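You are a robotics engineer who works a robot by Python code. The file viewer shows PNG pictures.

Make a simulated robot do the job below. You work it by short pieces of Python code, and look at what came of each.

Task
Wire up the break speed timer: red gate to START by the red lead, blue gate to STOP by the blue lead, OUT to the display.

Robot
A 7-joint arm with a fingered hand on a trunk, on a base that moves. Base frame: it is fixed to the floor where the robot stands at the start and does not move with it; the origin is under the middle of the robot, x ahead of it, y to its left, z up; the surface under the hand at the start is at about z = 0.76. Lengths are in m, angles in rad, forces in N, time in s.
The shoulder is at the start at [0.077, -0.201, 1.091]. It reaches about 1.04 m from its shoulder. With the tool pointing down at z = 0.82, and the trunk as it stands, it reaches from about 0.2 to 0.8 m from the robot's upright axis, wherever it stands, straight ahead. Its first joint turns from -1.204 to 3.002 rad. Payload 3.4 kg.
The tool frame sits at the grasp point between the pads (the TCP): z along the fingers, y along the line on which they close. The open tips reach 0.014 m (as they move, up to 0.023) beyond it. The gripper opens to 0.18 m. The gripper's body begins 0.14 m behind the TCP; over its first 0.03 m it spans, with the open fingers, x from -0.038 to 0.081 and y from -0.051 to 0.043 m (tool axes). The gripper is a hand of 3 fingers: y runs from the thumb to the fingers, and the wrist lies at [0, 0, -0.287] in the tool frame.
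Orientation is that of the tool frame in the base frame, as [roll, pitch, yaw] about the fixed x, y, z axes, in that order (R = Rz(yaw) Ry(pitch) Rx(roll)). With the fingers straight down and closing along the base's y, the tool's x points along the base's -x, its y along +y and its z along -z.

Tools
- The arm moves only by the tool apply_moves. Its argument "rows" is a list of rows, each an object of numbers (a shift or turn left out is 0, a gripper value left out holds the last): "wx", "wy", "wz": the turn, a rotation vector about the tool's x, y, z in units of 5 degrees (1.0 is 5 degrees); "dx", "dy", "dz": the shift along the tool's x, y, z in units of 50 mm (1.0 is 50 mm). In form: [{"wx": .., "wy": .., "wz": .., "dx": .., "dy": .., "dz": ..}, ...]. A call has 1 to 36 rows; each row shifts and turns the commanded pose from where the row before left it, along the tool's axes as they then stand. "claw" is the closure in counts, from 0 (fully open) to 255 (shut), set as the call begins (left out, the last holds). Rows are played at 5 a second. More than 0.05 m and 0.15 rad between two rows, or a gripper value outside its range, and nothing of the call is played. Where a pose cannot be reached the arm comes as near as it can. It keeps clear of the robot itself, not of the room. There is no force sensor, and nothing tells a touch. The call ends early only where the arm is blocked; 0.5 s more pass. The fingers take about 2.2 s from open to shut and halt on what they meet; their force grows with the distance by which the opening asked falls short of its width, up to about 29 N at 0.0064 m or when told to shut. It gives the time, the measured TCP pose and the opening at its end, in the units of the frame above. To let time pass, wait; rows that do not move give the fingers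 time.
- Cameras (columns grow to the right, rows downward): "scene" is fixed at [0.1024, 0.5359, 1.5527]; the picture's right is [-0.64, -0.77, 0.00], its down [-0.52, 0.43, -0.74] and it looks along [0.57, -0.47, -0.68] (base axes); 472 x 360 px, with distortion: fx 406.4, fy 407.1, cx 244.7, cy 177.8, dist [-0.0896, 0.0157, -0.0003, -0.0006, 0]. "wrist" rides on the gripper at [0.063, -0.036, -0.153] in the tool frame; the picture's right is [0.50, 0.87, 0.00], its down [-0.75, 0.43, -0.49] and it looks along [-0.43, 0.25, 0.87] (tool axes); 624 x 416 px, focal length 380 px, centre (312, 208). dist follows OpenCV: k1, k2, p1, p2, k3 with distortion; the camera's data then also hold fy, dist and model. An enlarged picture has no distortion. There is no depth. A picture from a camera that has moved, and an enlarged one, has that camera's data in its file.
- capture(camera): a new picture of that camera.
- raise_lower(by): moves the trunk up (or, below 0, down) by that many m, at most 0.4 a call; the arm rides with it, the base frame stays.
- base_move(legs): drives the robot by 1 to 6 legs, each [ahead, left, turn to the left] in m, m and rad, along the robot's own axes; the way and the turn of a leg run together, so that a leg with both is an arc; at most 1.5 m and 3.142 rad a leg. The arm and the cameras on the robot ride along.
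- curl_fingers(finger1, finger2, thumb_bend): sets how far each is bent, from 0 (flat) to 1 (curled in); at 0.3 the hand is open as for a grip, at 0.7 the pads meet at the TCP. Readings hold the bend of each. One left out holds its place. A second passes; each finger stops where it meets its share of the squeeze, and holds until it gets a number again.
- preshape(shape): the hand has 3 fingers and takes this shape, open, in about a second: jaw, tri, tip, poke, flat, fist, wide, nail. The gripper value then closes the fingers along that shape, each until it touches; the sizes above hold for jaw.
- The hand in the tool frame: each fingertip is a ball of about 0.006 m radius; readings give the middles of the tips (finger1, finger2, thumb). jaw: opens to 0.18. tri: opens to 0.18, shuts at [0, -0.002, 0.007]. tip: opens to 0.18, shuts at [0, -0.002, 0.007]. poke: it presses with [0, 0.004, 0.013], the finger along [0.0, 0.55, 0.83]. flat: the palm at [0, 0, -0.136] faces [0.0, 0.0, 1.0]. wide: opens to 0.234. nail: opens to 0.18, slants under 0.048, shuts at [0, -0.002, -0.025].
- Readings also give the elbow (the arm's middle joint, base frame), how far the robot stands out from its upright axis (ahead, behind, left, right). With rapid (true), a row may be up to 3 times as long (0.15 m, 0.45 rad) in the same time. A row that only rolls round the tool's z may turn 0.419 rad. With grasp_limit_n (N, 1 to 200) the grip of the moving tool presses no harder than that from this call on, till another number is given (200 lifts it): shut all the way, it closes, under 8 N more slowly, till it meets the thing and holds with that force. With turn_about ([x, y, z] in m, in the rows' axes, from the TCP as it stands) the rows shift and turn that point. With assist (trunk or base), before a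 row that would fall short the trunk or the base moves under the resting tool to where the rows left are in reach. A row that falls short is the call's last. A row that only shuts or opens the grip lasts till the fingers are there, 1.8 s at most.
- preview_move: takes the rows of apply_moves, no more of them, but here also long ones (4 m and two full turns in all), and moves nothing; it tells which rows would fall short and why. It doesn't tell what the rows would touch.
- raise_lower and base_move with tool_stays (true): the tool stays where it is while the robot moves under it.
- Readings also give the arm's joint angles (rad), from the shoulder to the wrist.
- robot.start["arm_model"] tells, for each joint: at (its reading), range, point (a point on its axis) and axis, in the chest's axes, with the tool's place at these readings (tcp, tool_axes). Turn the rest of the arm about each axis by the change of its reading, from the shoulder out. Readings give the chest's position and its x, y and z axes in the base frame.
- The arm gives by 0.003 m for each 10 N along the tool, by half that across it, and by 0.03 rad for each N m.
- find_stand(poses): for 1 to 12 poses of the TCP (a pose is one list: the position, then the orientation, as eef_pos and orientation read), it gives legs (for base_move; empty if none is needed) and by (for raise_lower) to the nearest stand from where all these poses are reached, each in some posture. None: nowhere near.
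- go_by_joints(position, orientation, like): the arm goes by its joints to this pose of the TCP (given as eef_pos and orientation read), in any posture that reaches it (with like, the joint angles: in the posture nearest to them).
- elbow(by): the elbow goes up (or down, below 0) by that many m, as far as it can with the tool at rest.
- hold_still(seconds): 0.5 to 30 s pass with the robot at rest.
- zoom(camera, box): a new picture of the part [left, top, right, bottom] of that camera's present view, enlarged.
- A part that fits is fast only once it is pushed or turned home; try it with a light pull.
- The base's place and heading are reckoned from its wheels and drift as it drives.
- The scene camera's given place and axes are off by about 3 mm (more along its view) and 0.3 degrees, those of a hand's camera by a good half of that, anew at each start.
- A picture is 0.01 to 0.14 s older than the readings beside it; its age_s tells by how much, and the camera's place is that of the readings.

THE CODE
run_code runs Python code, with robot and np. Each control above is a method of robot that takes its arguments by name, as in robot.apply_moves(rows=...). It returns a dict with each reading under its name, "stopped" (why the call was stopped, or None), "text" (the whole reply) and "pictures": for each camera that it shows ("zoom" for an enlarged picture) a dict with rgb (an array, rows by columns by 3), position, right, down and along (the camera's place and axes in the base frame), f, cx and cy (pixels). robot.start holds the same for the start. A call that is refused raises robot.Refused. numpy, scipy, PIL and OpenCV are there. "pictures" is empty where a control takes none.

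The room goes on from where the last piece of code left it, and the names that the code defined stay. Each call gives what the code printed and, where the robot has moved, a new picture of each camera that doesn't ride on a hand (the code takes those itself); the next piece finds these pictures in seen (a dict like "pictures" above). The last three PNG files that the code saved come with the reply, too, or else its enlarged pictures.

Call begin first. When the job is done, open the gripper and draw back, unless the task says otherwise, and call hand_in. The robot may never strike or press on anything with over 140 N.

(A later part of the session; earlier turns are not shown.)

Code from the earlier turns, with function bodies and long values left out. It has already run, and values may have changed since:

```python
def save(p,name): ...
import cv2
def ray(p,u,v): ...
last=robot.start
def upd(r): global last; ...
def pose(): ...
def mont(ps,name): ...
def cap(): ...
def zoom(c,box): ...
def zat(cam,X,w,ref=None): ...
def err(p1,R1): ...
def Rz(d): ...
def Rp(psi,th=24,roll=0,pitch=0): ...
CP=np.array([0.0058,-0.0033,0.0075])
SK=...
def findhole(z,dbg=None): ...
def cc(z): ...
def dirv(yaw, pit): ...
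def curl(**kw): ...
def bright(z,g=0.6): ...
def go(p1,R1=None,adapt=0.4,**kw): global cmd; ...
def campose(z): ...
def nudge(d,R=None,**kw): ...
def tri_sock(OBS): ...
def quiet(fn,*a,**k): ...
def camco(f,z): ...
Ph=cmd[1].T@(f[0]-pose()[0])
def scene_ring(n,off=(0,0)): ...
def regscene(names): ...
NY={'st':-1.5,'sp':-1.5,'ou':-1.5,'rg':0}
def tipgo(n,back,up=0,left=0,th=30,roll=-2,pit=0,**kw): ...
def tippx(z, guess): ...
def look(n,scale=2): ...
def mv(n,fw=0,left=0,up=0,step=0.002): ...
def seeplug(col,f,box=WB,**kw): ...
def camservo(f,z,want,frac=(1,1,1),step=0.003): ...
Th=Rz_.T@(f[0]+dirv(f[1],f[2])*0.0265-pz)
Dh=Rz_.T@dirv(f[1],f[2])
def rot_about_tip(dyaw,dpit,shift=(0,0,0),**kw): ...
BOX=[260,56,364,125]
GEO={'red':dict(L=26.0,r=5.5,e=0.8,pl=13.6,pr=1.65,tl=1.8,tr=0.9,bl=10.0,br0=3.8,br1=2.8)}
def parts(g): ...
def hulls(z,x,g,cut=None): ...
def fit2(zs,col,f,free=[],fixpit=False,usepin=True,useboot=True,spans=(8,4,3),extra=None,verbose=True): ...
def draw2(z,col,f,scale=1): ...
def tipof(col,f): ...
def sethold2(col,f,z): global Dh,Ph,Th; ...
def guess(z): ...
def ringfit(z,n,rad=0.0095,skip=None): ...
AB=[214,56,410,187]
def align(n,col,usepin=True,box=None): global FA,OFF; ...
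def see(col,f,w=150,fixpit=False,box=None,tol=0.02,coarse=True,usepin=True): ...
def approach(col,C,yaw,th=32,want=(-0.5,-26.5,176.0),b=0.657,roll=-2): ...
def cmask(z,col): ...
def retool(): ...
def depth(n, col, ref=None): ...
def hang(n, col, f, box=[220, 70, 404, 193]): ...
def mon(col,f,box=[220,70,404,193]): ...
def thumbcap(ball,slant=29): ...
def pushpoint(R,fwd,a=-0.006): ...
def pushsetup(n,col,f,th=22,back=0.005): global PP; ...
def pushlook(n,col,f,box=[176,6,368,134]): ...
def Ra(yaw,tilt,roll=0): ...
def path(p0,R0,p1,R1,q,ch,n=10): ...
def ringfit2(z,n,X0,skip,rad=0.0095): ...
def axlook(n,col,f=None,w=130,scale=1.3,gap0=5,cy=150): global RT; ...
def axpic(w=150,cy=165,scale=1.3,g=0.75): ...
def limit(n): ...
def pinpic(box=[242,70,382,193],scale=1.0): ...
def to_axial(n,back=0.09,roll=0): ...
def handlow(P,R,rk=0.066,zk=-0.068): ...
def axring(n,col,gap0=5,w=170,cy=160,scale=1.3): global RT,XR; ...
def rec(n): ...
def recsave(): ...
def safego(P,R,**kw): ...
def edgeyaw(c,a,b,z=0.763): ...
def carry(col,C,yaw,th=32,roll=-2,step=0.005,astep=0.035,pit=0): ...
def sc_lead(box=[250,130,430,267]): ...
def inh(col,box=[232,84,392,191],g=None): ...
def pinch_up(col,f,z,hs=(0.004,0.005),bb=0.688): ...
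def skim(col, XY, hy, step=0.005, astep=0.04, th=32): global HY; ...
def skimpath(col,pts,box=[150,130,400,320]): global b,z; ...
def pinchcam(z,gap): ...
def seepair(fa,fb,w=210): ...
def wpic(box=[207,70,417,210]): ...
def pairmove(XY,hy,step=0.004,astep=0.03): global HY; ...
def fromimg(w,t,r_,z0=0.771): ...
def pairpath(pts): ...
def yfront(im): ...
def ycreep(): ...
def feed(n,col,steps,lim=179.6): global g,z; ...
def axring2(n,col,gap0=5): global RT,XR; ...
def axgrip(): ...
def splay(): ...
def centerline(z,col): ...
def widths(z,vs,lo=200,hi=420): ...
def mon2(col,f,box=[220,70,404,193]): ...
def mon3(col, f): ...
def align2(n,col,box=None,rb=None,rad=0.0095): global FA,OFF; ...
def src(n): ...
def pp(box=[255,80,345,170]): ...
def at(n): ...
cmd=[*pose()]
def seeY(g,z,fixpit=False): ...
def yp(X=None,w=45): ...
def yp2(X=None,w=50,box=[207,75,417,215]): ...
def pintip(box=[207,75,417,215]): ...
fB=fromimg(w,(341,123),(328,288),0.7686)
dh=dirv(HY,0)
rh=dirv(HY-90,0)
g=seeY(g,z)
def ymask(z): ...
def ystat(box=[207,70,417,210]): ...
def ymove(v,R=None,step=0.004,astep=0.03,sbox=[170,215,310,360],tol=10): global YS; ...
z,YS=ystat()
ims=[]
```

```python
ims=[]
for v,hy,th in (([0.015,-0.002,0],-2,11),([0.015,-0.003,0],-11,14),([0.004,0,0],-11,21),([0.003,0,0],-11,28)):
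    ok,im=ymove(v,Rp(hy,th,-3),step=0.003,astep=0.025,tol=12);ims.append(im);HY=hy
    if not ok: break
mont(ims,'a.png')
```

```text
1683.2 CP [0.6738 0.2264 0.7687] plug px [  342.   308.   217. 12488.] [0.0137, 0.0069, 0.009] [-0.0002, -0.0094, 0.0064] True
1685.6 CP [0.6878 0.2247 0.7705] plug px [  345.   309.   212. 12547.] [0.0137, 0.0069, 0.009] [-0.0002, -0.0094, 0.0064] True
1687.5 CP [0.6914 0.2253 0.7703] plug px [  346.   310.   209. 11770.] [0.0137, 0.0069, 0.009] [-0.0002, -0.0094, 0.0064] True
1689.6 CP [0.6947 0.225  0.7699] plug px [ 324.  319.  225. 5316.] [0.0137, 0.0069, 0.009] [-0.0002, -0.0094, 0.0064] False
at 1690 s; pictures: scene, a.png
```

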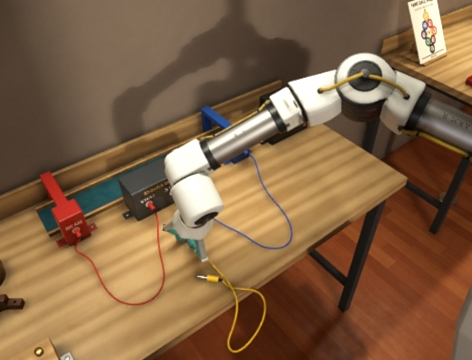

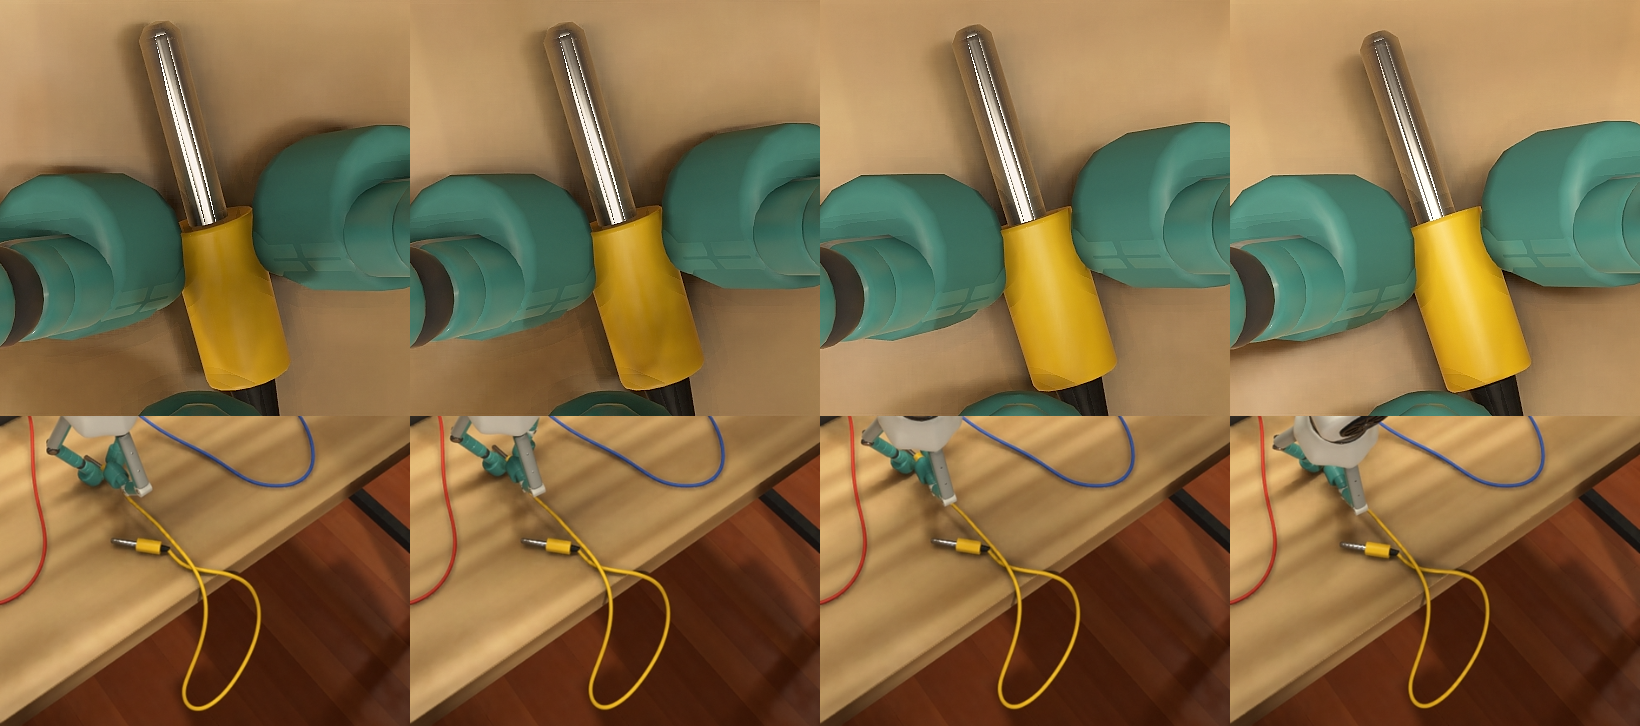

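```python
YB=[207,62,417,202]
def ymask(z):
    a=np.asarray(z['rgb']).astype(float);return ((a[...,0]>90)&(a[...,2]<0.33*a[...,0])&(a[...,1]>0.58*a[...,0]))
def inY(g=None,box=None,pr=True):
    z=zoom('wrist',box or YB);g=g or guess(z)
    a=fit2([z],'yellow',g,useboot=False,usepin=False,spans=(12,7,4),verbose=False,fixpit=True)
    b=fit2([z],'yellow',a,useboot=False,spans=(6,4,3),verbose=False);t=last['fingertips']
    if pr: print(last['time_s'],'cam',np.round(camco(b,z),1),'yaw',round(b[1],1),'pit',round(b[2],1),'at',b[0],'gap',round(np.linalg.norm(np.array(t[0])-t[2])*1000-12,1))
    sethold2('yellow',b,z);return b,z
z=zoom('wrist',[207,70,417,210]);w=cc(z)
g=fromimg(w,(110+147,32),(110+218,216),0.771);print(g)
b,z=inY(g);ims=[draw2(z,'yellow',b)[:,110:520]]
for h in (0.004,0.006):
    nudge([0.002,0,h],step=0.0025);upd(robot.hold_still(seconds=0.5));b,z=inY();ims.append(draw2(z,'yellow',b)[:,110:520])
mont(ims,'a.png');save(zoom('scene',[170,215,310,360]),'b.png')
```

```text
(array([0.6901, 0.2164, 0.771 ]), np.float64(10.15915211304659), 0)
1689.6 cam [  5.2 -15.5 171.1] yaw 14.6 pit -6.0 at [0.6882 0.2191 0.7757] gap 9.6
1691.3 cam [  4.7 -17.5 175.6] yaw 7.2 pit 5.8 at [0.6916 0.2189 0.7752] gap 9.6
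1692.8 cam [  4.6 -17.5 175.3] yaw 7.3 pit 7.4 at [0.6935 0.219  0.7835] gap 9.6
at 1693 s; pictures: scene, a.png, b.png
```

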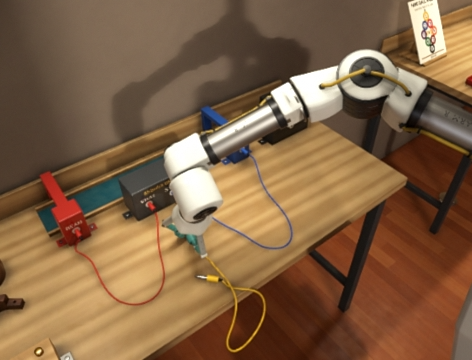

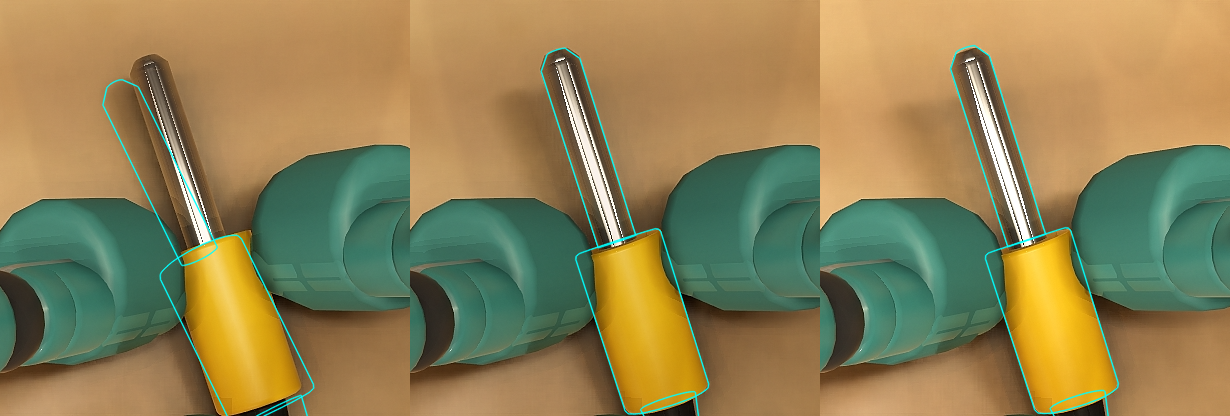

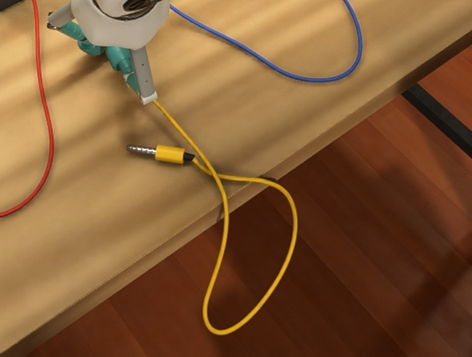

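```python
def ycarry(C,yaw,step=0.005,astep=0.03,sbox=[150,180,330,360]):
    global b,z
    dcur=cmd[1]@Dh;R=Rz(yaw-np.degrees(np.arctan2(dcur[1],dcur[0])))@cmd[1]
    c0=camco(b,z)
    go(np.array(C)-R@Ph,R,step=step,astep=astep,quiet=True);upd(robot.hold_still(seconds=0.5));b,z=inY();c1=camco(b,z)
    a=np.asarray(zoom('scene',sbox)['rgb']).astype(np.uint8);a=cv2.resize(a,(410,int(410*a.shape[0]/a.shape[1])))
    return np.linalg.norm((c1-c0)[:2])<1.2 and c1[2]<178,np.vstack([draw2(z,'yellow',b)[:,110:520],a])
ims=[]
for C,yw in (((0.705,0.213,0.796),3),((0.722,0.198,0.808),-1.5),((0.738,0.175,0.808),-1.5)):
    ok,im=ycarry(C,yw);ims.append(im)
    if not ok: break
mont(ims,'a.png')
```

```text
1694.9 cam [  4.7 -17.4 175.5] yaw 3.8 pit 10.9 at [0.7057 0.2122 0.7953] gap 9.6
1697.0 cam [  4.7 -17.3 175.4] yaw -1.6 pit 11.6 at [0.724  0.1978 0.8064] gap 9.6
1699.2 cam [  5.4 -15.8 176.6] yaw -0.6 pit 18.2 at [0.7364 0.173  0.8053] gap 11.6
at 1699 s; pictures: scene, a.png
```

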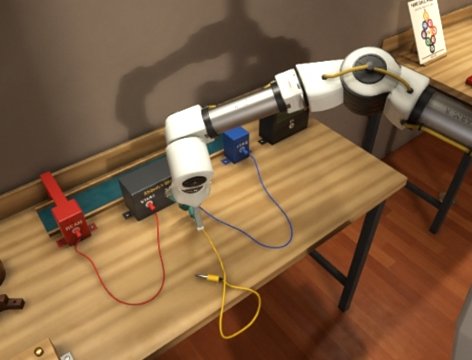

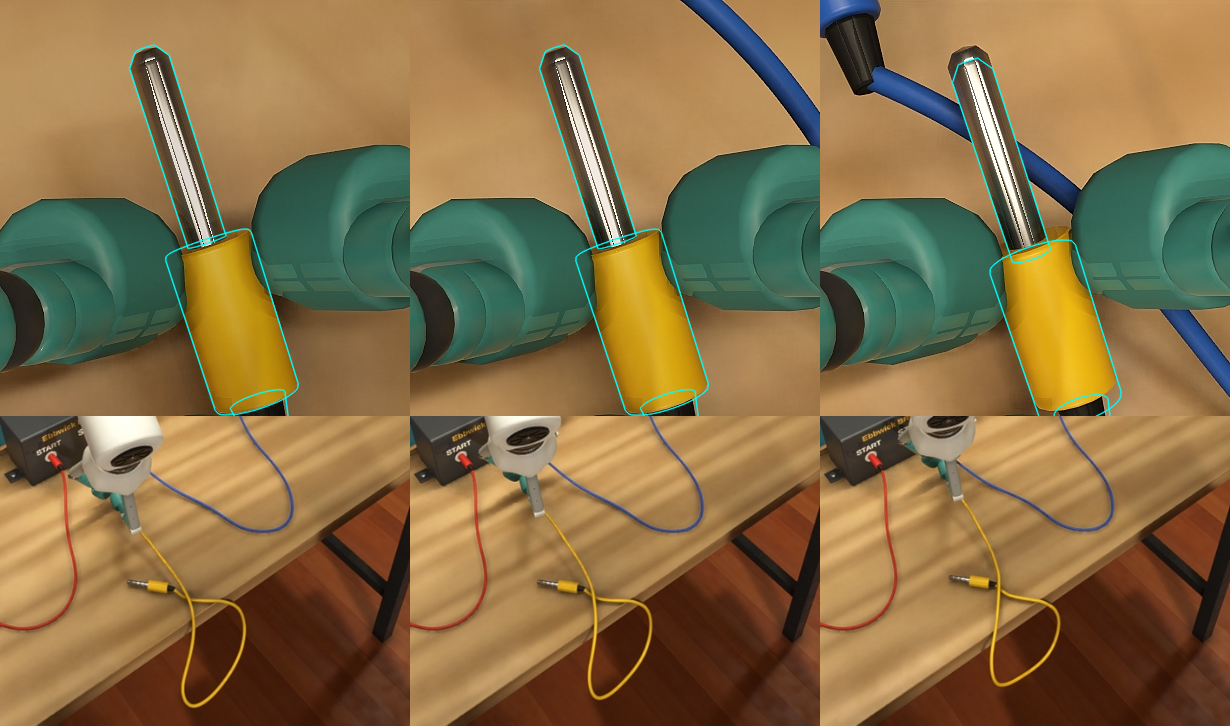

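```python
pz,Rz_=campose(z);w=cc(z);Cm=np.c_[w['right'],w['down'],w['along']]
g=(np.array(w['position'])+Cm@np.array([4.7,-17.5,175.5])/1000,-1.5,15)
b,z=inY(g);ims=[np.pad(draw2(z,'yellow',b)[:,110:520],((0,310),(0,0),(0,0)))]
for C,yw in (((0.742,0.146,0.806),-1.5),((0.748,0.118,0.803),-1.5)):
    ok,im=ycarry(C,yw);ims.append(im)
    if not ok: break
mont(ims,'a.png')
```

```text
1699.2 cam [  5.4 -15.8 176.7] yaw -0.6 pit 18.3 at [0.7364 0.173  0.8053] gap 11.6
1701.4 cam [  5.1 -16.4 175.6] yaw -1.4 pit 11.9 at [0.7429 0.1461 0.8064] gap 11.6
1703.5 cam [  4.7 -17.7 176.1] yaw -1.4 pit 13.6 at [0.7505 0.1174 0.802 ] gap 11.6
at 1703 s; pictures: scene, a.png
```

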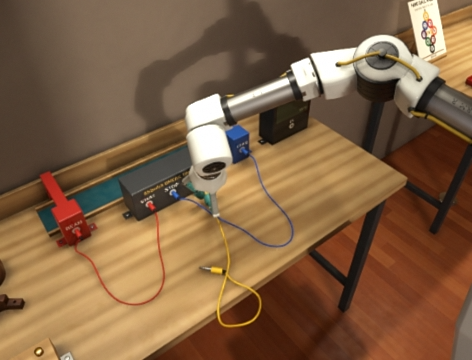

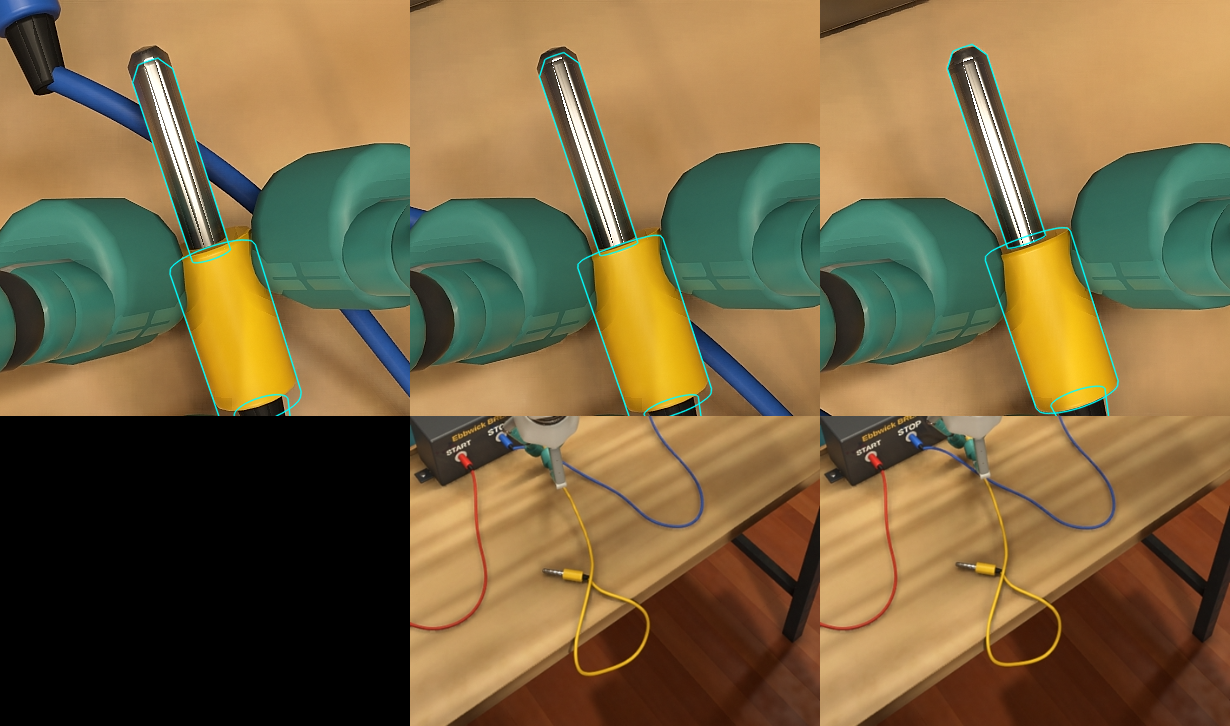

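```python
n='ou';print(BOX,AB)
def tipto(n,back,left=0,up=0,**kw):
    Tt=SK[n]+Rz(NY[n])@np.array([-back,left,up]);return go(Tt-cmd[1]@Th,cmd[1],**kw)
tipto(n,0.009,step=0.004);upd(robot.hold_still(seconds=0.5))
YR=[241,36,345,105]
def alignY(n,rb=None):
    global OFF,b,z,XR
    b,z=inY(pr=False)
    zr=zoom('wrist',rb or YR);hh=findhole(zr);X0=SK[n].copy();rad=0.0095
    if hh:
        w=cc(zr);o,dd=ray(w,*hh[0][0]);X0=o+dd/(dd@np.array(w['along']))*2*rad*zr['f']/max(hh[0][1])
    X,circ,rs=ringfit2(zr,n,X0,hulls(cc(zr),np.r_[b[0],b[1]/1000,b[2]/1000],GEO['yellow'])[1],rad=rad);XR=X
    OFF=Rz(NY[n]).T@(tipof('yellow',b)-X)*1000
    print(last['time_s'],'tip-ring',np.round(OFF,1),'by ellipse',np.round(Rz(NY[n]).T@(tipof('yellow',b)-X0)*1000,1),'dyaw',round(b[1]-NY[n],1),'pit',round(b[2],1),'cam',np.round(camco(b,z),1),'ring',X,round(rs,2),bool(hh))
    im=draw2(dict(zr,rgb=bright(zr,0.7)),'yellow',b,1.3);cv2.polylines(im,[np.round(((circ+.5)*1.3-.5)*8).astype(np.int32)],True,(255,0,255),1,cv2.LINE_AA,3)
    return im
im=alignY(n);mont([im,draw2(z,'yellow',b)[:,110:520]],'a.png');save(zat('scene',SK[n]-[0.03,0,0.003],50),'b.png')
```

```text
[260, 56, 364, 125] [214, 56, 410, 187]
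at [0.7629 0.124  0.7998] err mm [-0.4 -0.6 -0.5] deg [-0.06  0.01 -0.03] w 0.0073
1705.2 tip-ring [-10.   -0.9  -1.5] by ellipse [-9.5 -1.  -3.5] dyaw 0.1 pit 12.3 cam [  5.  -16.8 176. ] ring [0.8158 0.1157 0.8086] 0.18 True
at 1705 s; pictures: scene, a.png, b.png
```

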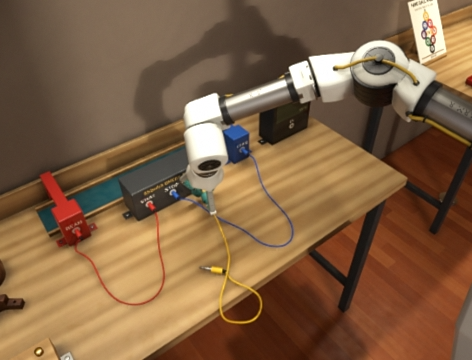

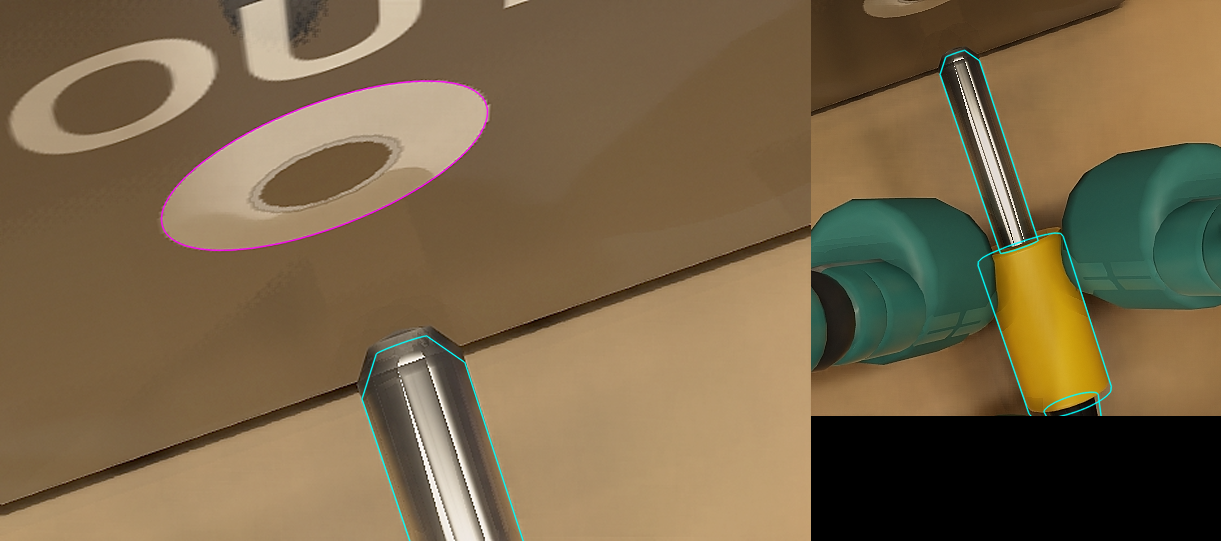

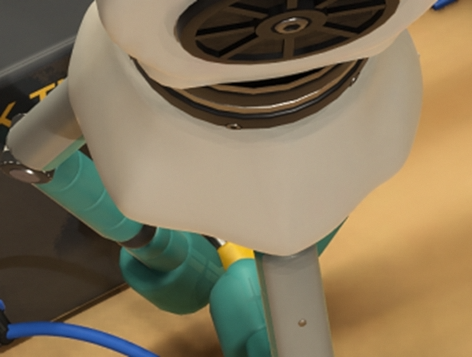

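```python
mv(n,5.5,0.8,2.5)
im=alignY(n);mont([im,draw2(z,'yellow',b)[:,110:520]],'a.png')
```

```text
1706.8 tip-ring [-3.6  0.4  1.9] by ellipse [-2.7  0.2 -1.6] dyaw 0.1 pit 12.2 cam [  4.7 -17.7 175.8] ring [0.8147 0.116  0.8086] 0.17 True
at 1707 s; pictures: scene, a.png
```

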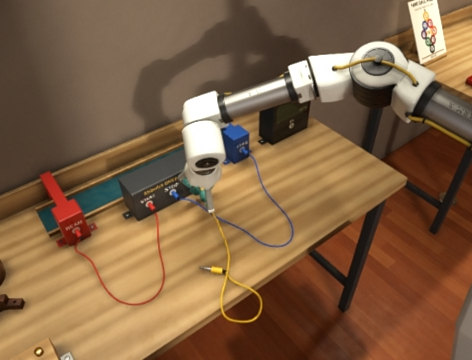

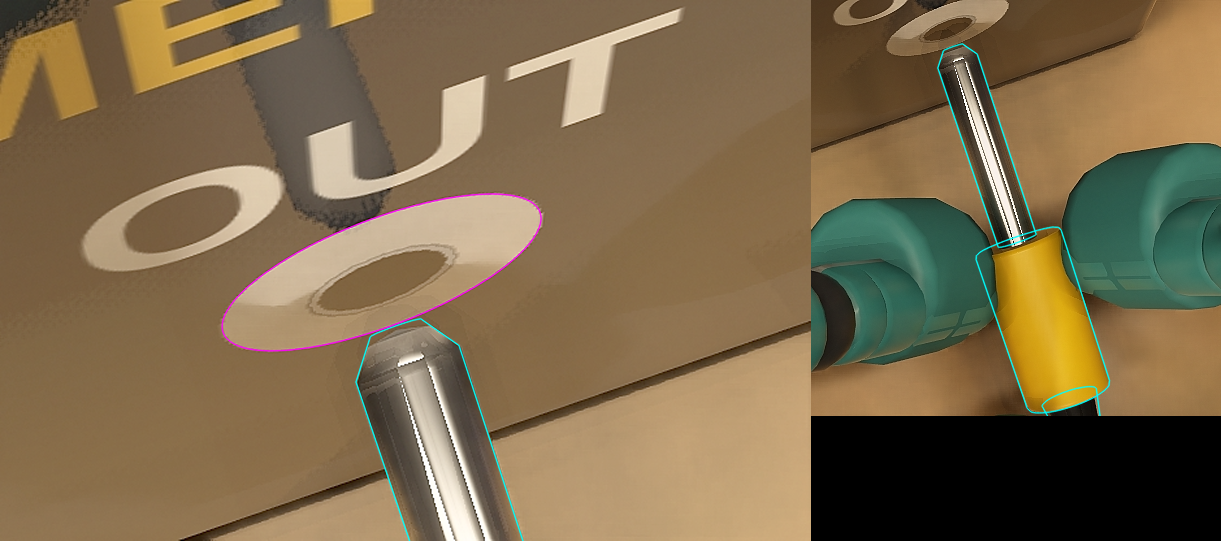

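```python
def ymon():
    global b,z
    b,z=inY();zr=zoom('wrist',[235,50,385,150]);print('    err',np.round(Rz(NY[n]).T@err(*cmd)[0]*1000,1),last['fingertips'][0],last['fingertips'][2])
    return np.vstack([bright(zr,0.7)[:,110:520],draw2(z,'yellow',b)[:,110:520]])
ims=[]
for s in [(3,-0.3,0.2),(2,0,0.2),(1.5,0,0.3)]:
    mv(n,*s);ims.append(ymon())
    if camco(b,z)[1]>-16: break
mont(ims,'a.png')
```

```text
1708.1 cam [  5.2 -16.2 176.4] yaw -1.4 pit 12.9 at [0.7721 0.1156 0.8021] gap 11.6
    err [-1.  -1.1  0.6] [0.0167, 0.0068, 0.009] [-0.0002, -0.0094, 0.0064]
1709.2 cam [  4.7 -17.7 175.8] yaw -1.5 pit 12.4 at [0.7751 0.1175 0.8025] gap 11.6
    err [-1.5  1.4  0.5] [0.0167, 0.0068, 0.009] [-0.0002, -0.0094, 0.0064]
1710.5 cam [  4.9 -17.4 176.3] yaw -0.8 pit 11.2 at [0.7763 0.1165 0.8012] gap 11.6
    err [-1.9 -0.9  1.4] [0.0167, 0.0068, 0.009] [-0.0002, -0.0094, 0.0064]
at 1711 s; pictures: scene, a.png
```

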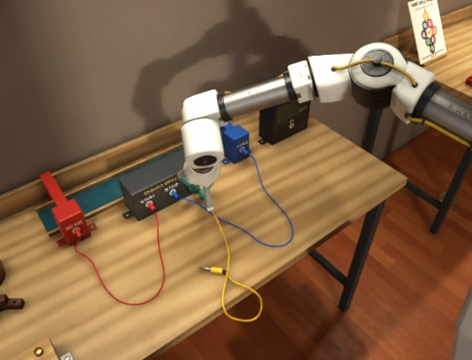

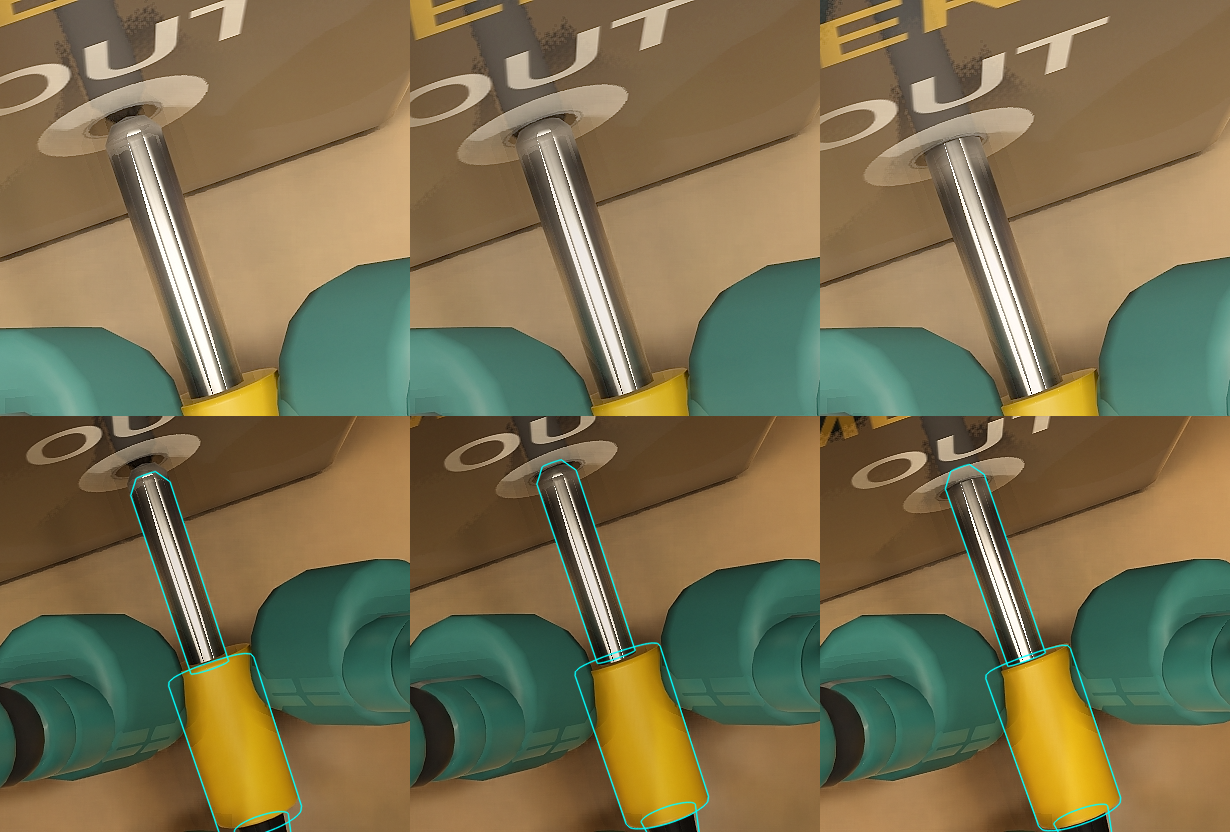

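```python
ims=[]
mv(n,1.5,0,1.2);ims.append(ymon())
rot_about_tip(0,-4,shift=dirv(NY[n],0)*0.0015);upd(robot.hold_still(seconds=0.5));ims.append(ymon())
mv(n,1.5,0,2.0);ims.append(ymon())
mont(ims,'a.png')
```

```text
1711.5 cam [  4.8 -17.5 175.7] yaw -1.5 pit 9.1 at [0.7777 0.1169 0.8037] gap 11.6
    err [-1.8  0.5  1.3] [0.0167, 0.0068, 0.009] [-0.0002, -0.0094, 0.0064]
1713.1 cam [  4.8 -17.5 175.9] yaw -1.4 pit 5.2 at [0.779  0.1165 0.806 ] gap 11.6
    err [-0.5  0.5  0.5] [0.0167, 0.0068, 0.009] [-0.0002, -0.0094, 0.0064]
1714.5 cam [  4.9 -17.7 175.1] yaw -0.1 pit 4.0 at [0.7805 0.1155 0.8083] gap 11.6
    err [-0.6 -0.3  0.1] [0.0167, 0.0068, 0.009] [-0.0002, -0.0094, 0.0064]
at 1714 s; pictures: scene, a.png
```

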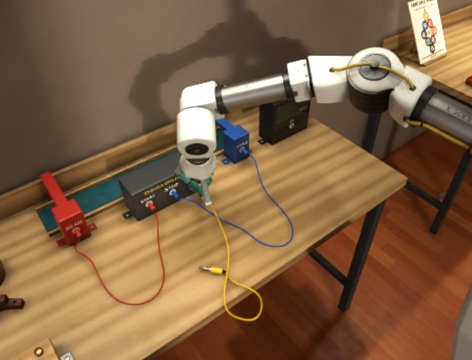

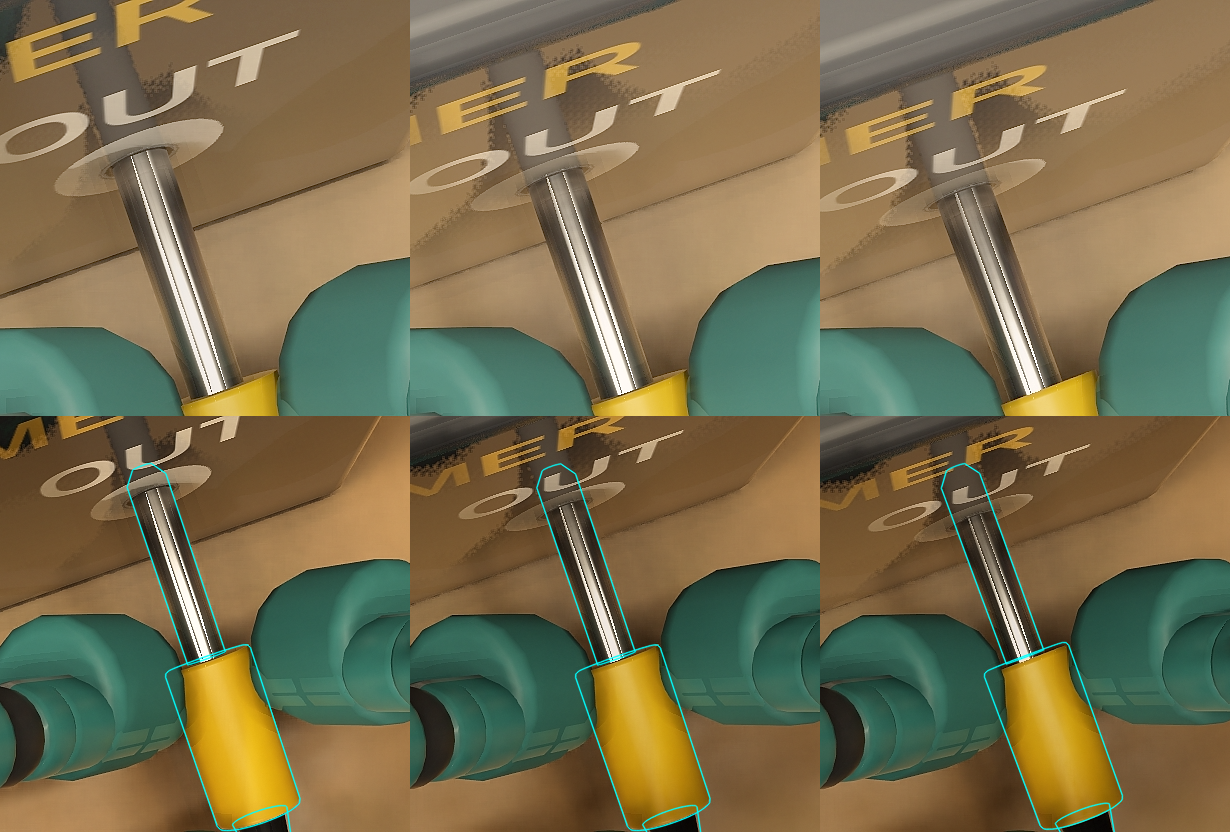

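```python
ims=[]
for s in [(1.5,0.7,0),(2,0,0),(2,0,0)]:
    mv(n,*s);ims.append(ymon())
    if camco(b,z)[1]>-15.8 or err(*cmd)[0][0]<-0.003: break
mont(ims,'a.png');mont([cap(),zat('scene',SK[n]-[0.02,0,-0.02],70)],'b.png')
```

```text
1715.7 cam [  4.8 -17.5 175.5] yaw -1.4 pit 2.7 at [0.7829 0.1186 0.8086] gap 11.6
    err [-1.3  1.  -0.1] [0.0167, 0.0068, 0.009] [-0.0002, -0.0094, 0.0064]
1716.8 cam [  5.1 -17.  175.5] yaw -1.2 pit 2.6 at [0.7847 0.115  0.8084] gap 9.8
    err [-0.9 -0.6  1.1] [0.0144, 0.0065, 0.0093] [-0.0002, -0.0094, 0.0064]
1717.8 cam [  5.8 -16.  175.2] yaw -0.8 pit 2.6 at [0.7842 0.1156 0.8092] gap 9.7
    err [-1.4 -2.3 -0.6] [0.0149, 0.0082, 0.0087] [0.0003, -0.0078, 0.0076]
at 1718 s; pictures: scene, a.png, b.png
```

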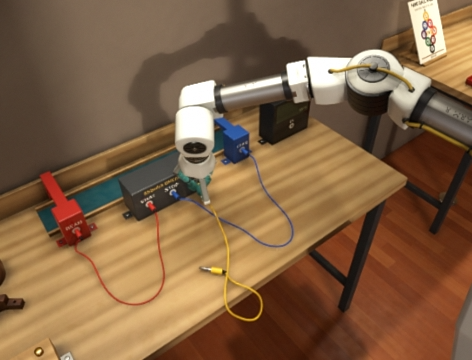

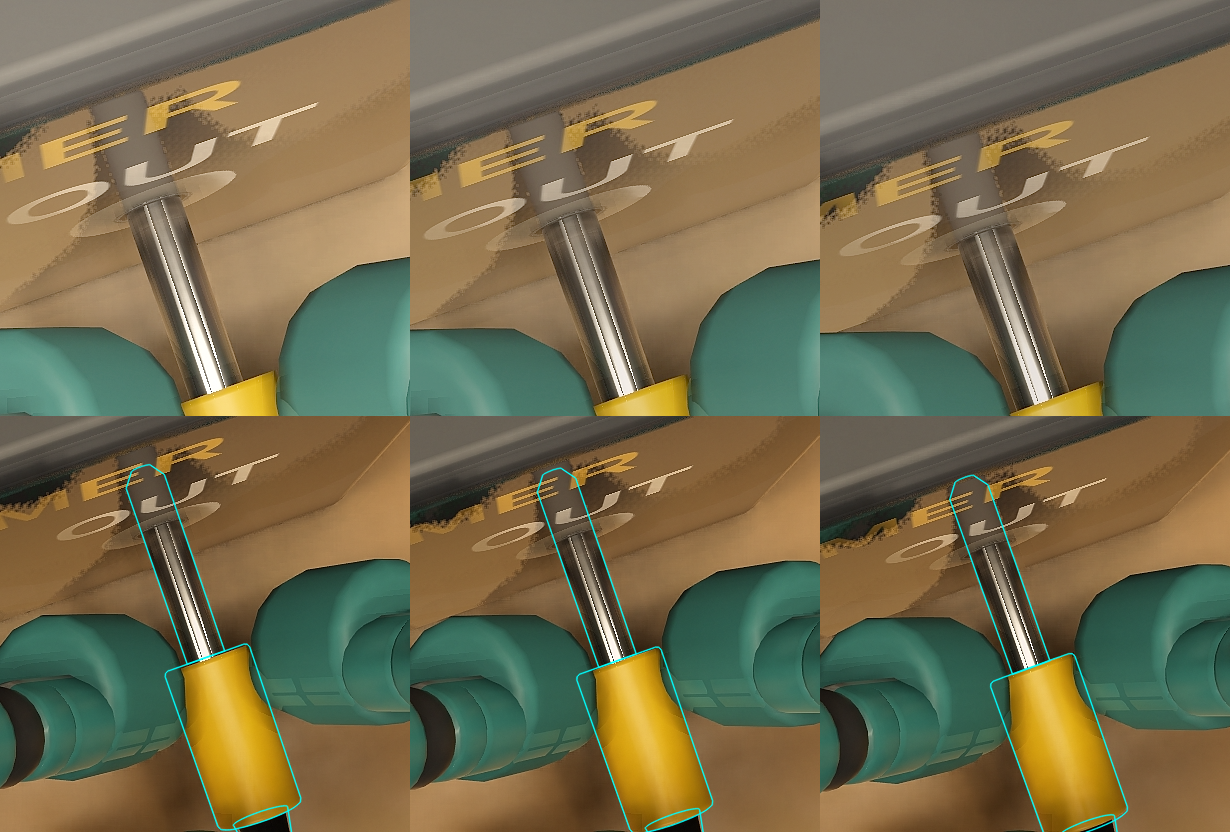

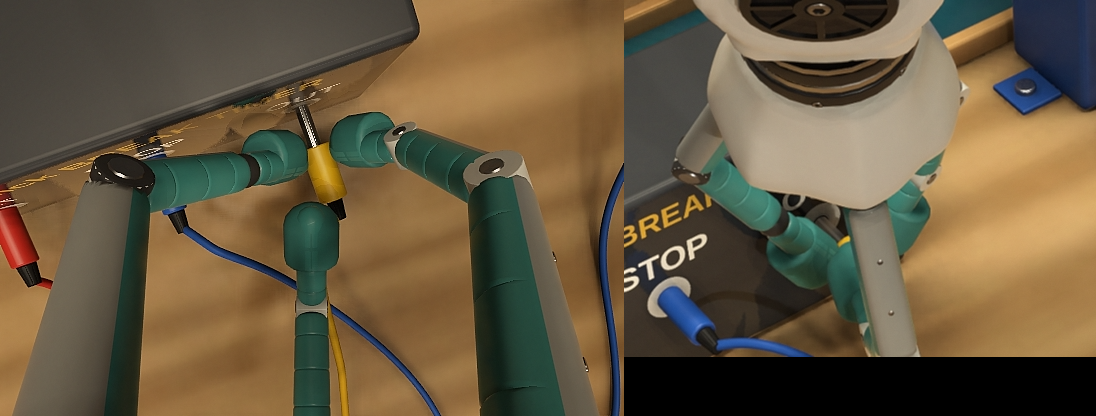

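```python
ims=[]
for s in [(0,0.3,-1.0),(0,0,-1.0)]:
    mv(n,*s);ims.append(ymon())
mont(ims,'a.png')
```

```text
1719.0 cam [  5.9 -16.1 176.1] yaw -1.3 pit 2.2 at [0.7844 0.1157 0.8079] gap 10.6
    err [-1.4 -1.2  2. ] [0.0149, 0.0082, 0.0087] [-0.0003, -0.0083, 0.0062]
1719.9 cam [  5.9 -15.9 174.9] yaw -1.4 pit 2.5 at [0.7843 0.1169 0.8086] gap 10.6
    err [-1.5 -1.2  2.6] [0.0149, 0.0082, 0.0087] [-0.0003, -0.0083, 0.0062]
at 1720 s; pictures: scene, a.png
```

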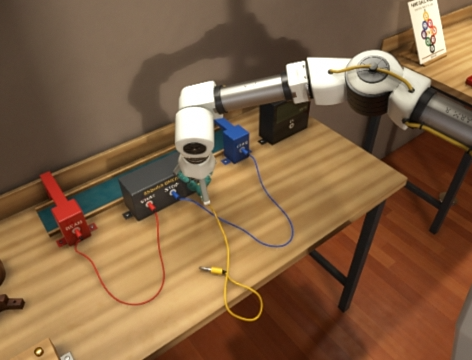

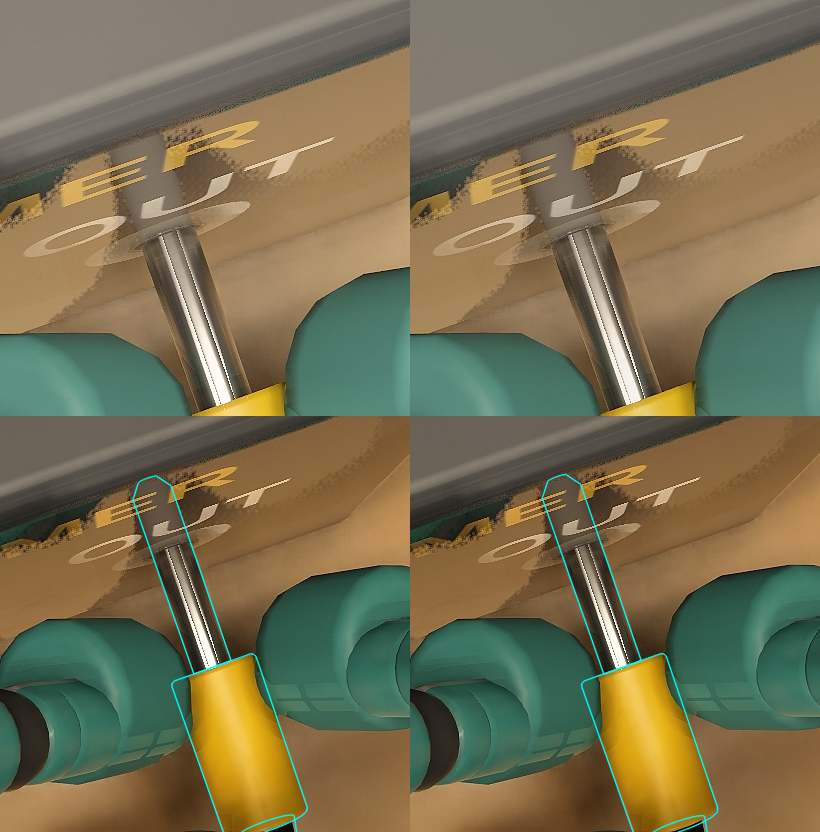

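```python
ims=[]
for s in [(0,0,2.2),(0,0,1.2),(0,0,0.8)]:
    mv(n,*s);ims.append(ymon())
mont(ims,'a.png')
```

```text
1721.1 cam [  5.9 -15.7 175.3] yaw -2.3 pit 1.3 at [0.7839 0.1174 0.8083] gap 10.6
    err [-0.2 -0.4  0.4] [0.0149, 0.0082, 0.0087] [-0.0003, -0.0083, 0.0062]
1721.9 cam [  5.9 -15.4 175.3] yaw -2.4 pit -1.2 at [0.7835 0.1178 0.8098] gap 10.6
    err [-1.5  0.2 -0.8] [0.0149, 0.0082, 0.0087] [-0.0003, -0.0083, 0.0062]
1722.7 cam [  6.  -15.4 175.3] yaw -2.3 pit 1.9 at [0.7852 0.1168 0.8109] gap 10.6
    err [-0.9  0.6 -0.6] [0.0149, 0.0082, 0.0087] [-0.0003, -0.0083, 0.0062]
at 1723 s; pictures: scene, a.png
```

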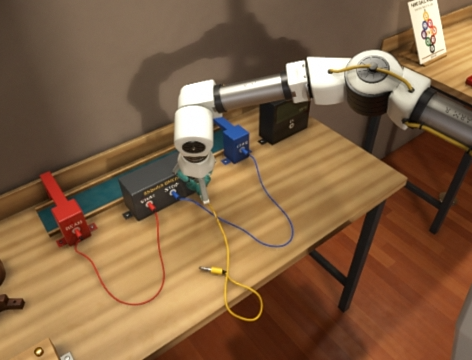

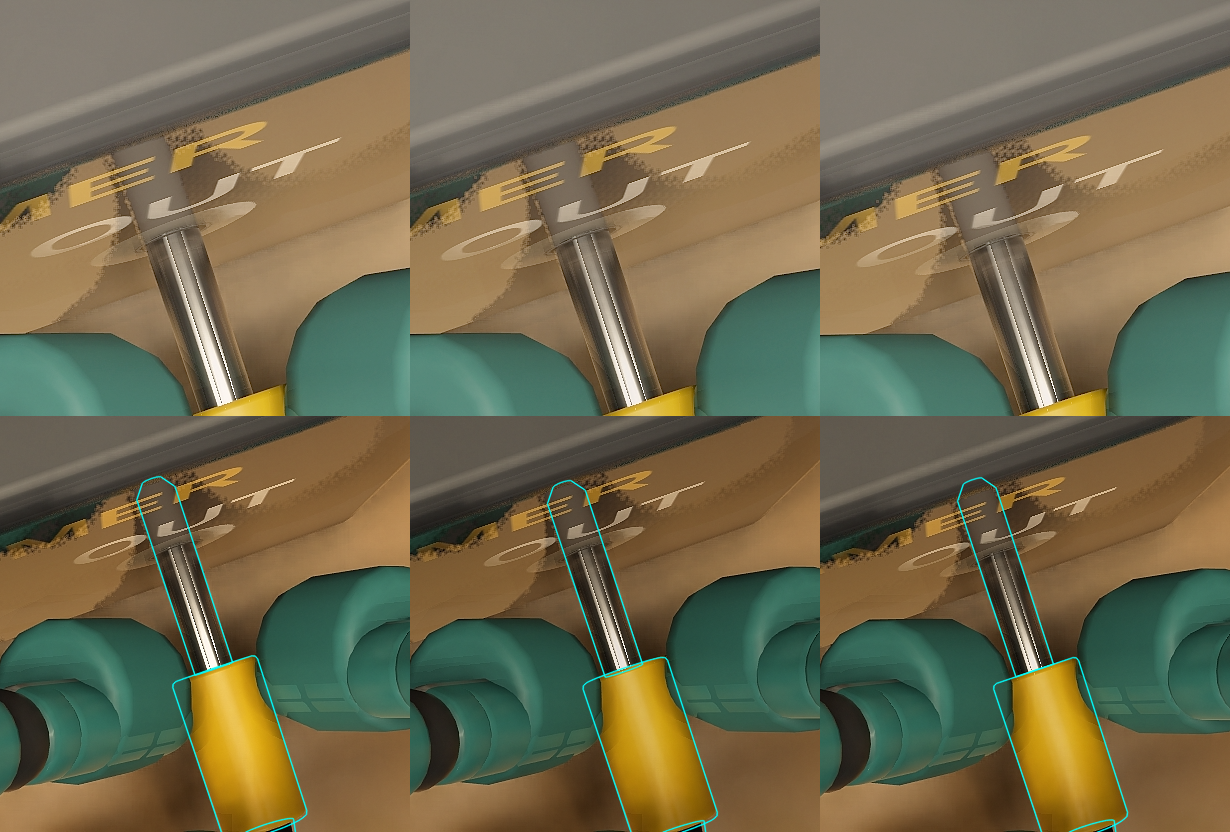

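```python
mv(n,-1.0,0,-1.0);ims=[ymon()]
curl(finger1=0.635,thumb_bend=0.662);upd(robot.hold_still(seconds=0.7));ims.append(ymon())
mv(n,-3,0,16,step=0.004);mv(n,-35,0,50,step=0.01)
mont(ims,'a.png');mont([zat('scene',SK[n]-[0.03,0,0.003],50),zoom('scene',[150,170,330,350]),zoom('wrist',[222,20,402,140])],'b.png')
```

```text
1723.8 cam [  5.6 -16.4 174.9] yaw -1.4 pit 2.3 at [0.7852 0.1168 0.8119] gap 10.6
    err [0.1 0.8 2. ] [0.0149, 0.0082, 0.0087] [-0.0003, -0.0083, 0.0062]
bend [0.63, 0.74, 0.66] tips [[0.0188, 0.0109, 0.0084], [-0.0073, 0.0047, -0.0229], [0.0004, -0.0148, 0.0067]] gap 0.0197
1725.6 cam [  6.4 -15.8 175.8] yaw -1.1 pit 1.1 at [0.7846 0.1165 0.8109] gap 19.7
    err [0.3 1.  1.8] [0.0188, 0.0109, 0.0084] [0.0004, -0.0148, 0.0067]
at 1730 s; pictures: scene, a.png, b.png
```

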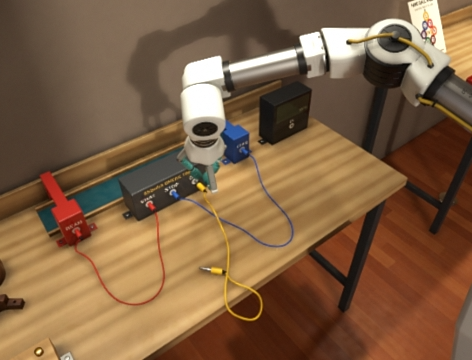

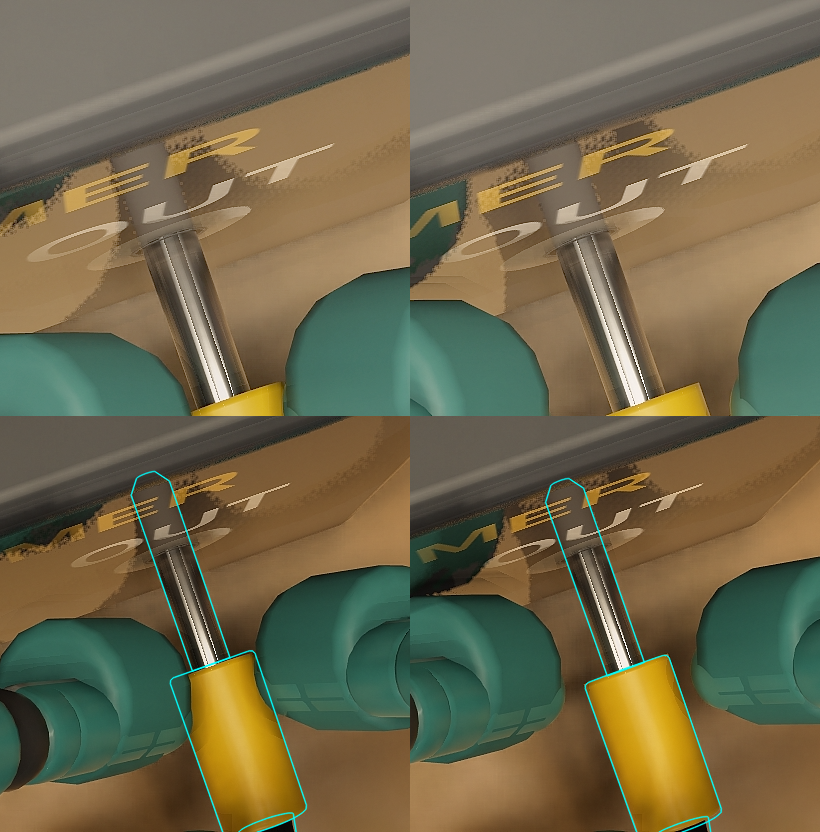

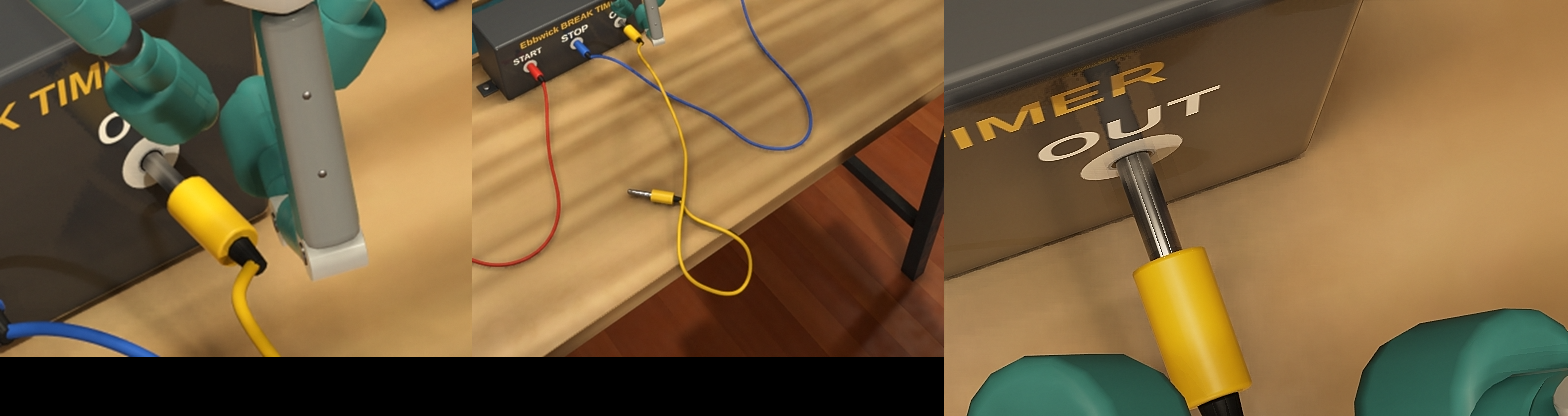

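```python
mv(n,-20,0,35,step=0.015)
to_axial(n,back=0.10);upd(robot.hold_still(seconds=0.5));DS=np.zeros(3)
safego(SK[n]-dirv(NY[n],0)*0.052+[0,0,0.03],Ra(NY[n],13,0),step=0.012);upd(robot.hold_still(seconds=0.7))
im=axring2(n,'yellow',gap0=18.5);mont([im,cap()],'a.png');save(zat('scene',SK[n]-[0.05,0,0.003],80),'b.png')
```

```text
every row is in reach
at [0.7149 0.1176 0.9195] err mm [-0.  -1.3 -0.5] deg [-0.18 -0.16 -0.23] w 0.017
{'time_s': 1740.7, 'eef_pos': [0.7146, 0.1176, 0.9195], 'orientation': [-1.882, -0.003, -1.601], 'width': 0.0362, 'bend': [0.62, 0.62, 0.62], 'fingertips': [[0.0198, 0.0119, 0.0068], [-0.0207, 0.0121, 0.0064], [0.0001, -0.0236, 0.0073]], 'joint angles': [2.145, 0.024, -2.133, 1.916, -2.538, 1.487, 2.199]}
every row is in reach
fingertips at the last pose, as now bent (base frame): [[0.799, 0.098, 0.795], [0.8, 0.139, 0.795], [0.806, 0.118, 0.831]]
at [0.764  0.1169 0.8383] err mm [ 1.1 -0.8  0.3] deg [-0.17  0.19 -0.17] w 0.0362
1744.3 ring-tips [ 42.    1.1 -31.3] ring [0.8135 0.1146 0.8073] res 0.1 lag [ 0.6 -0.2  0.5]
at 1744 s; pictures: scene, a.png, b.png
```

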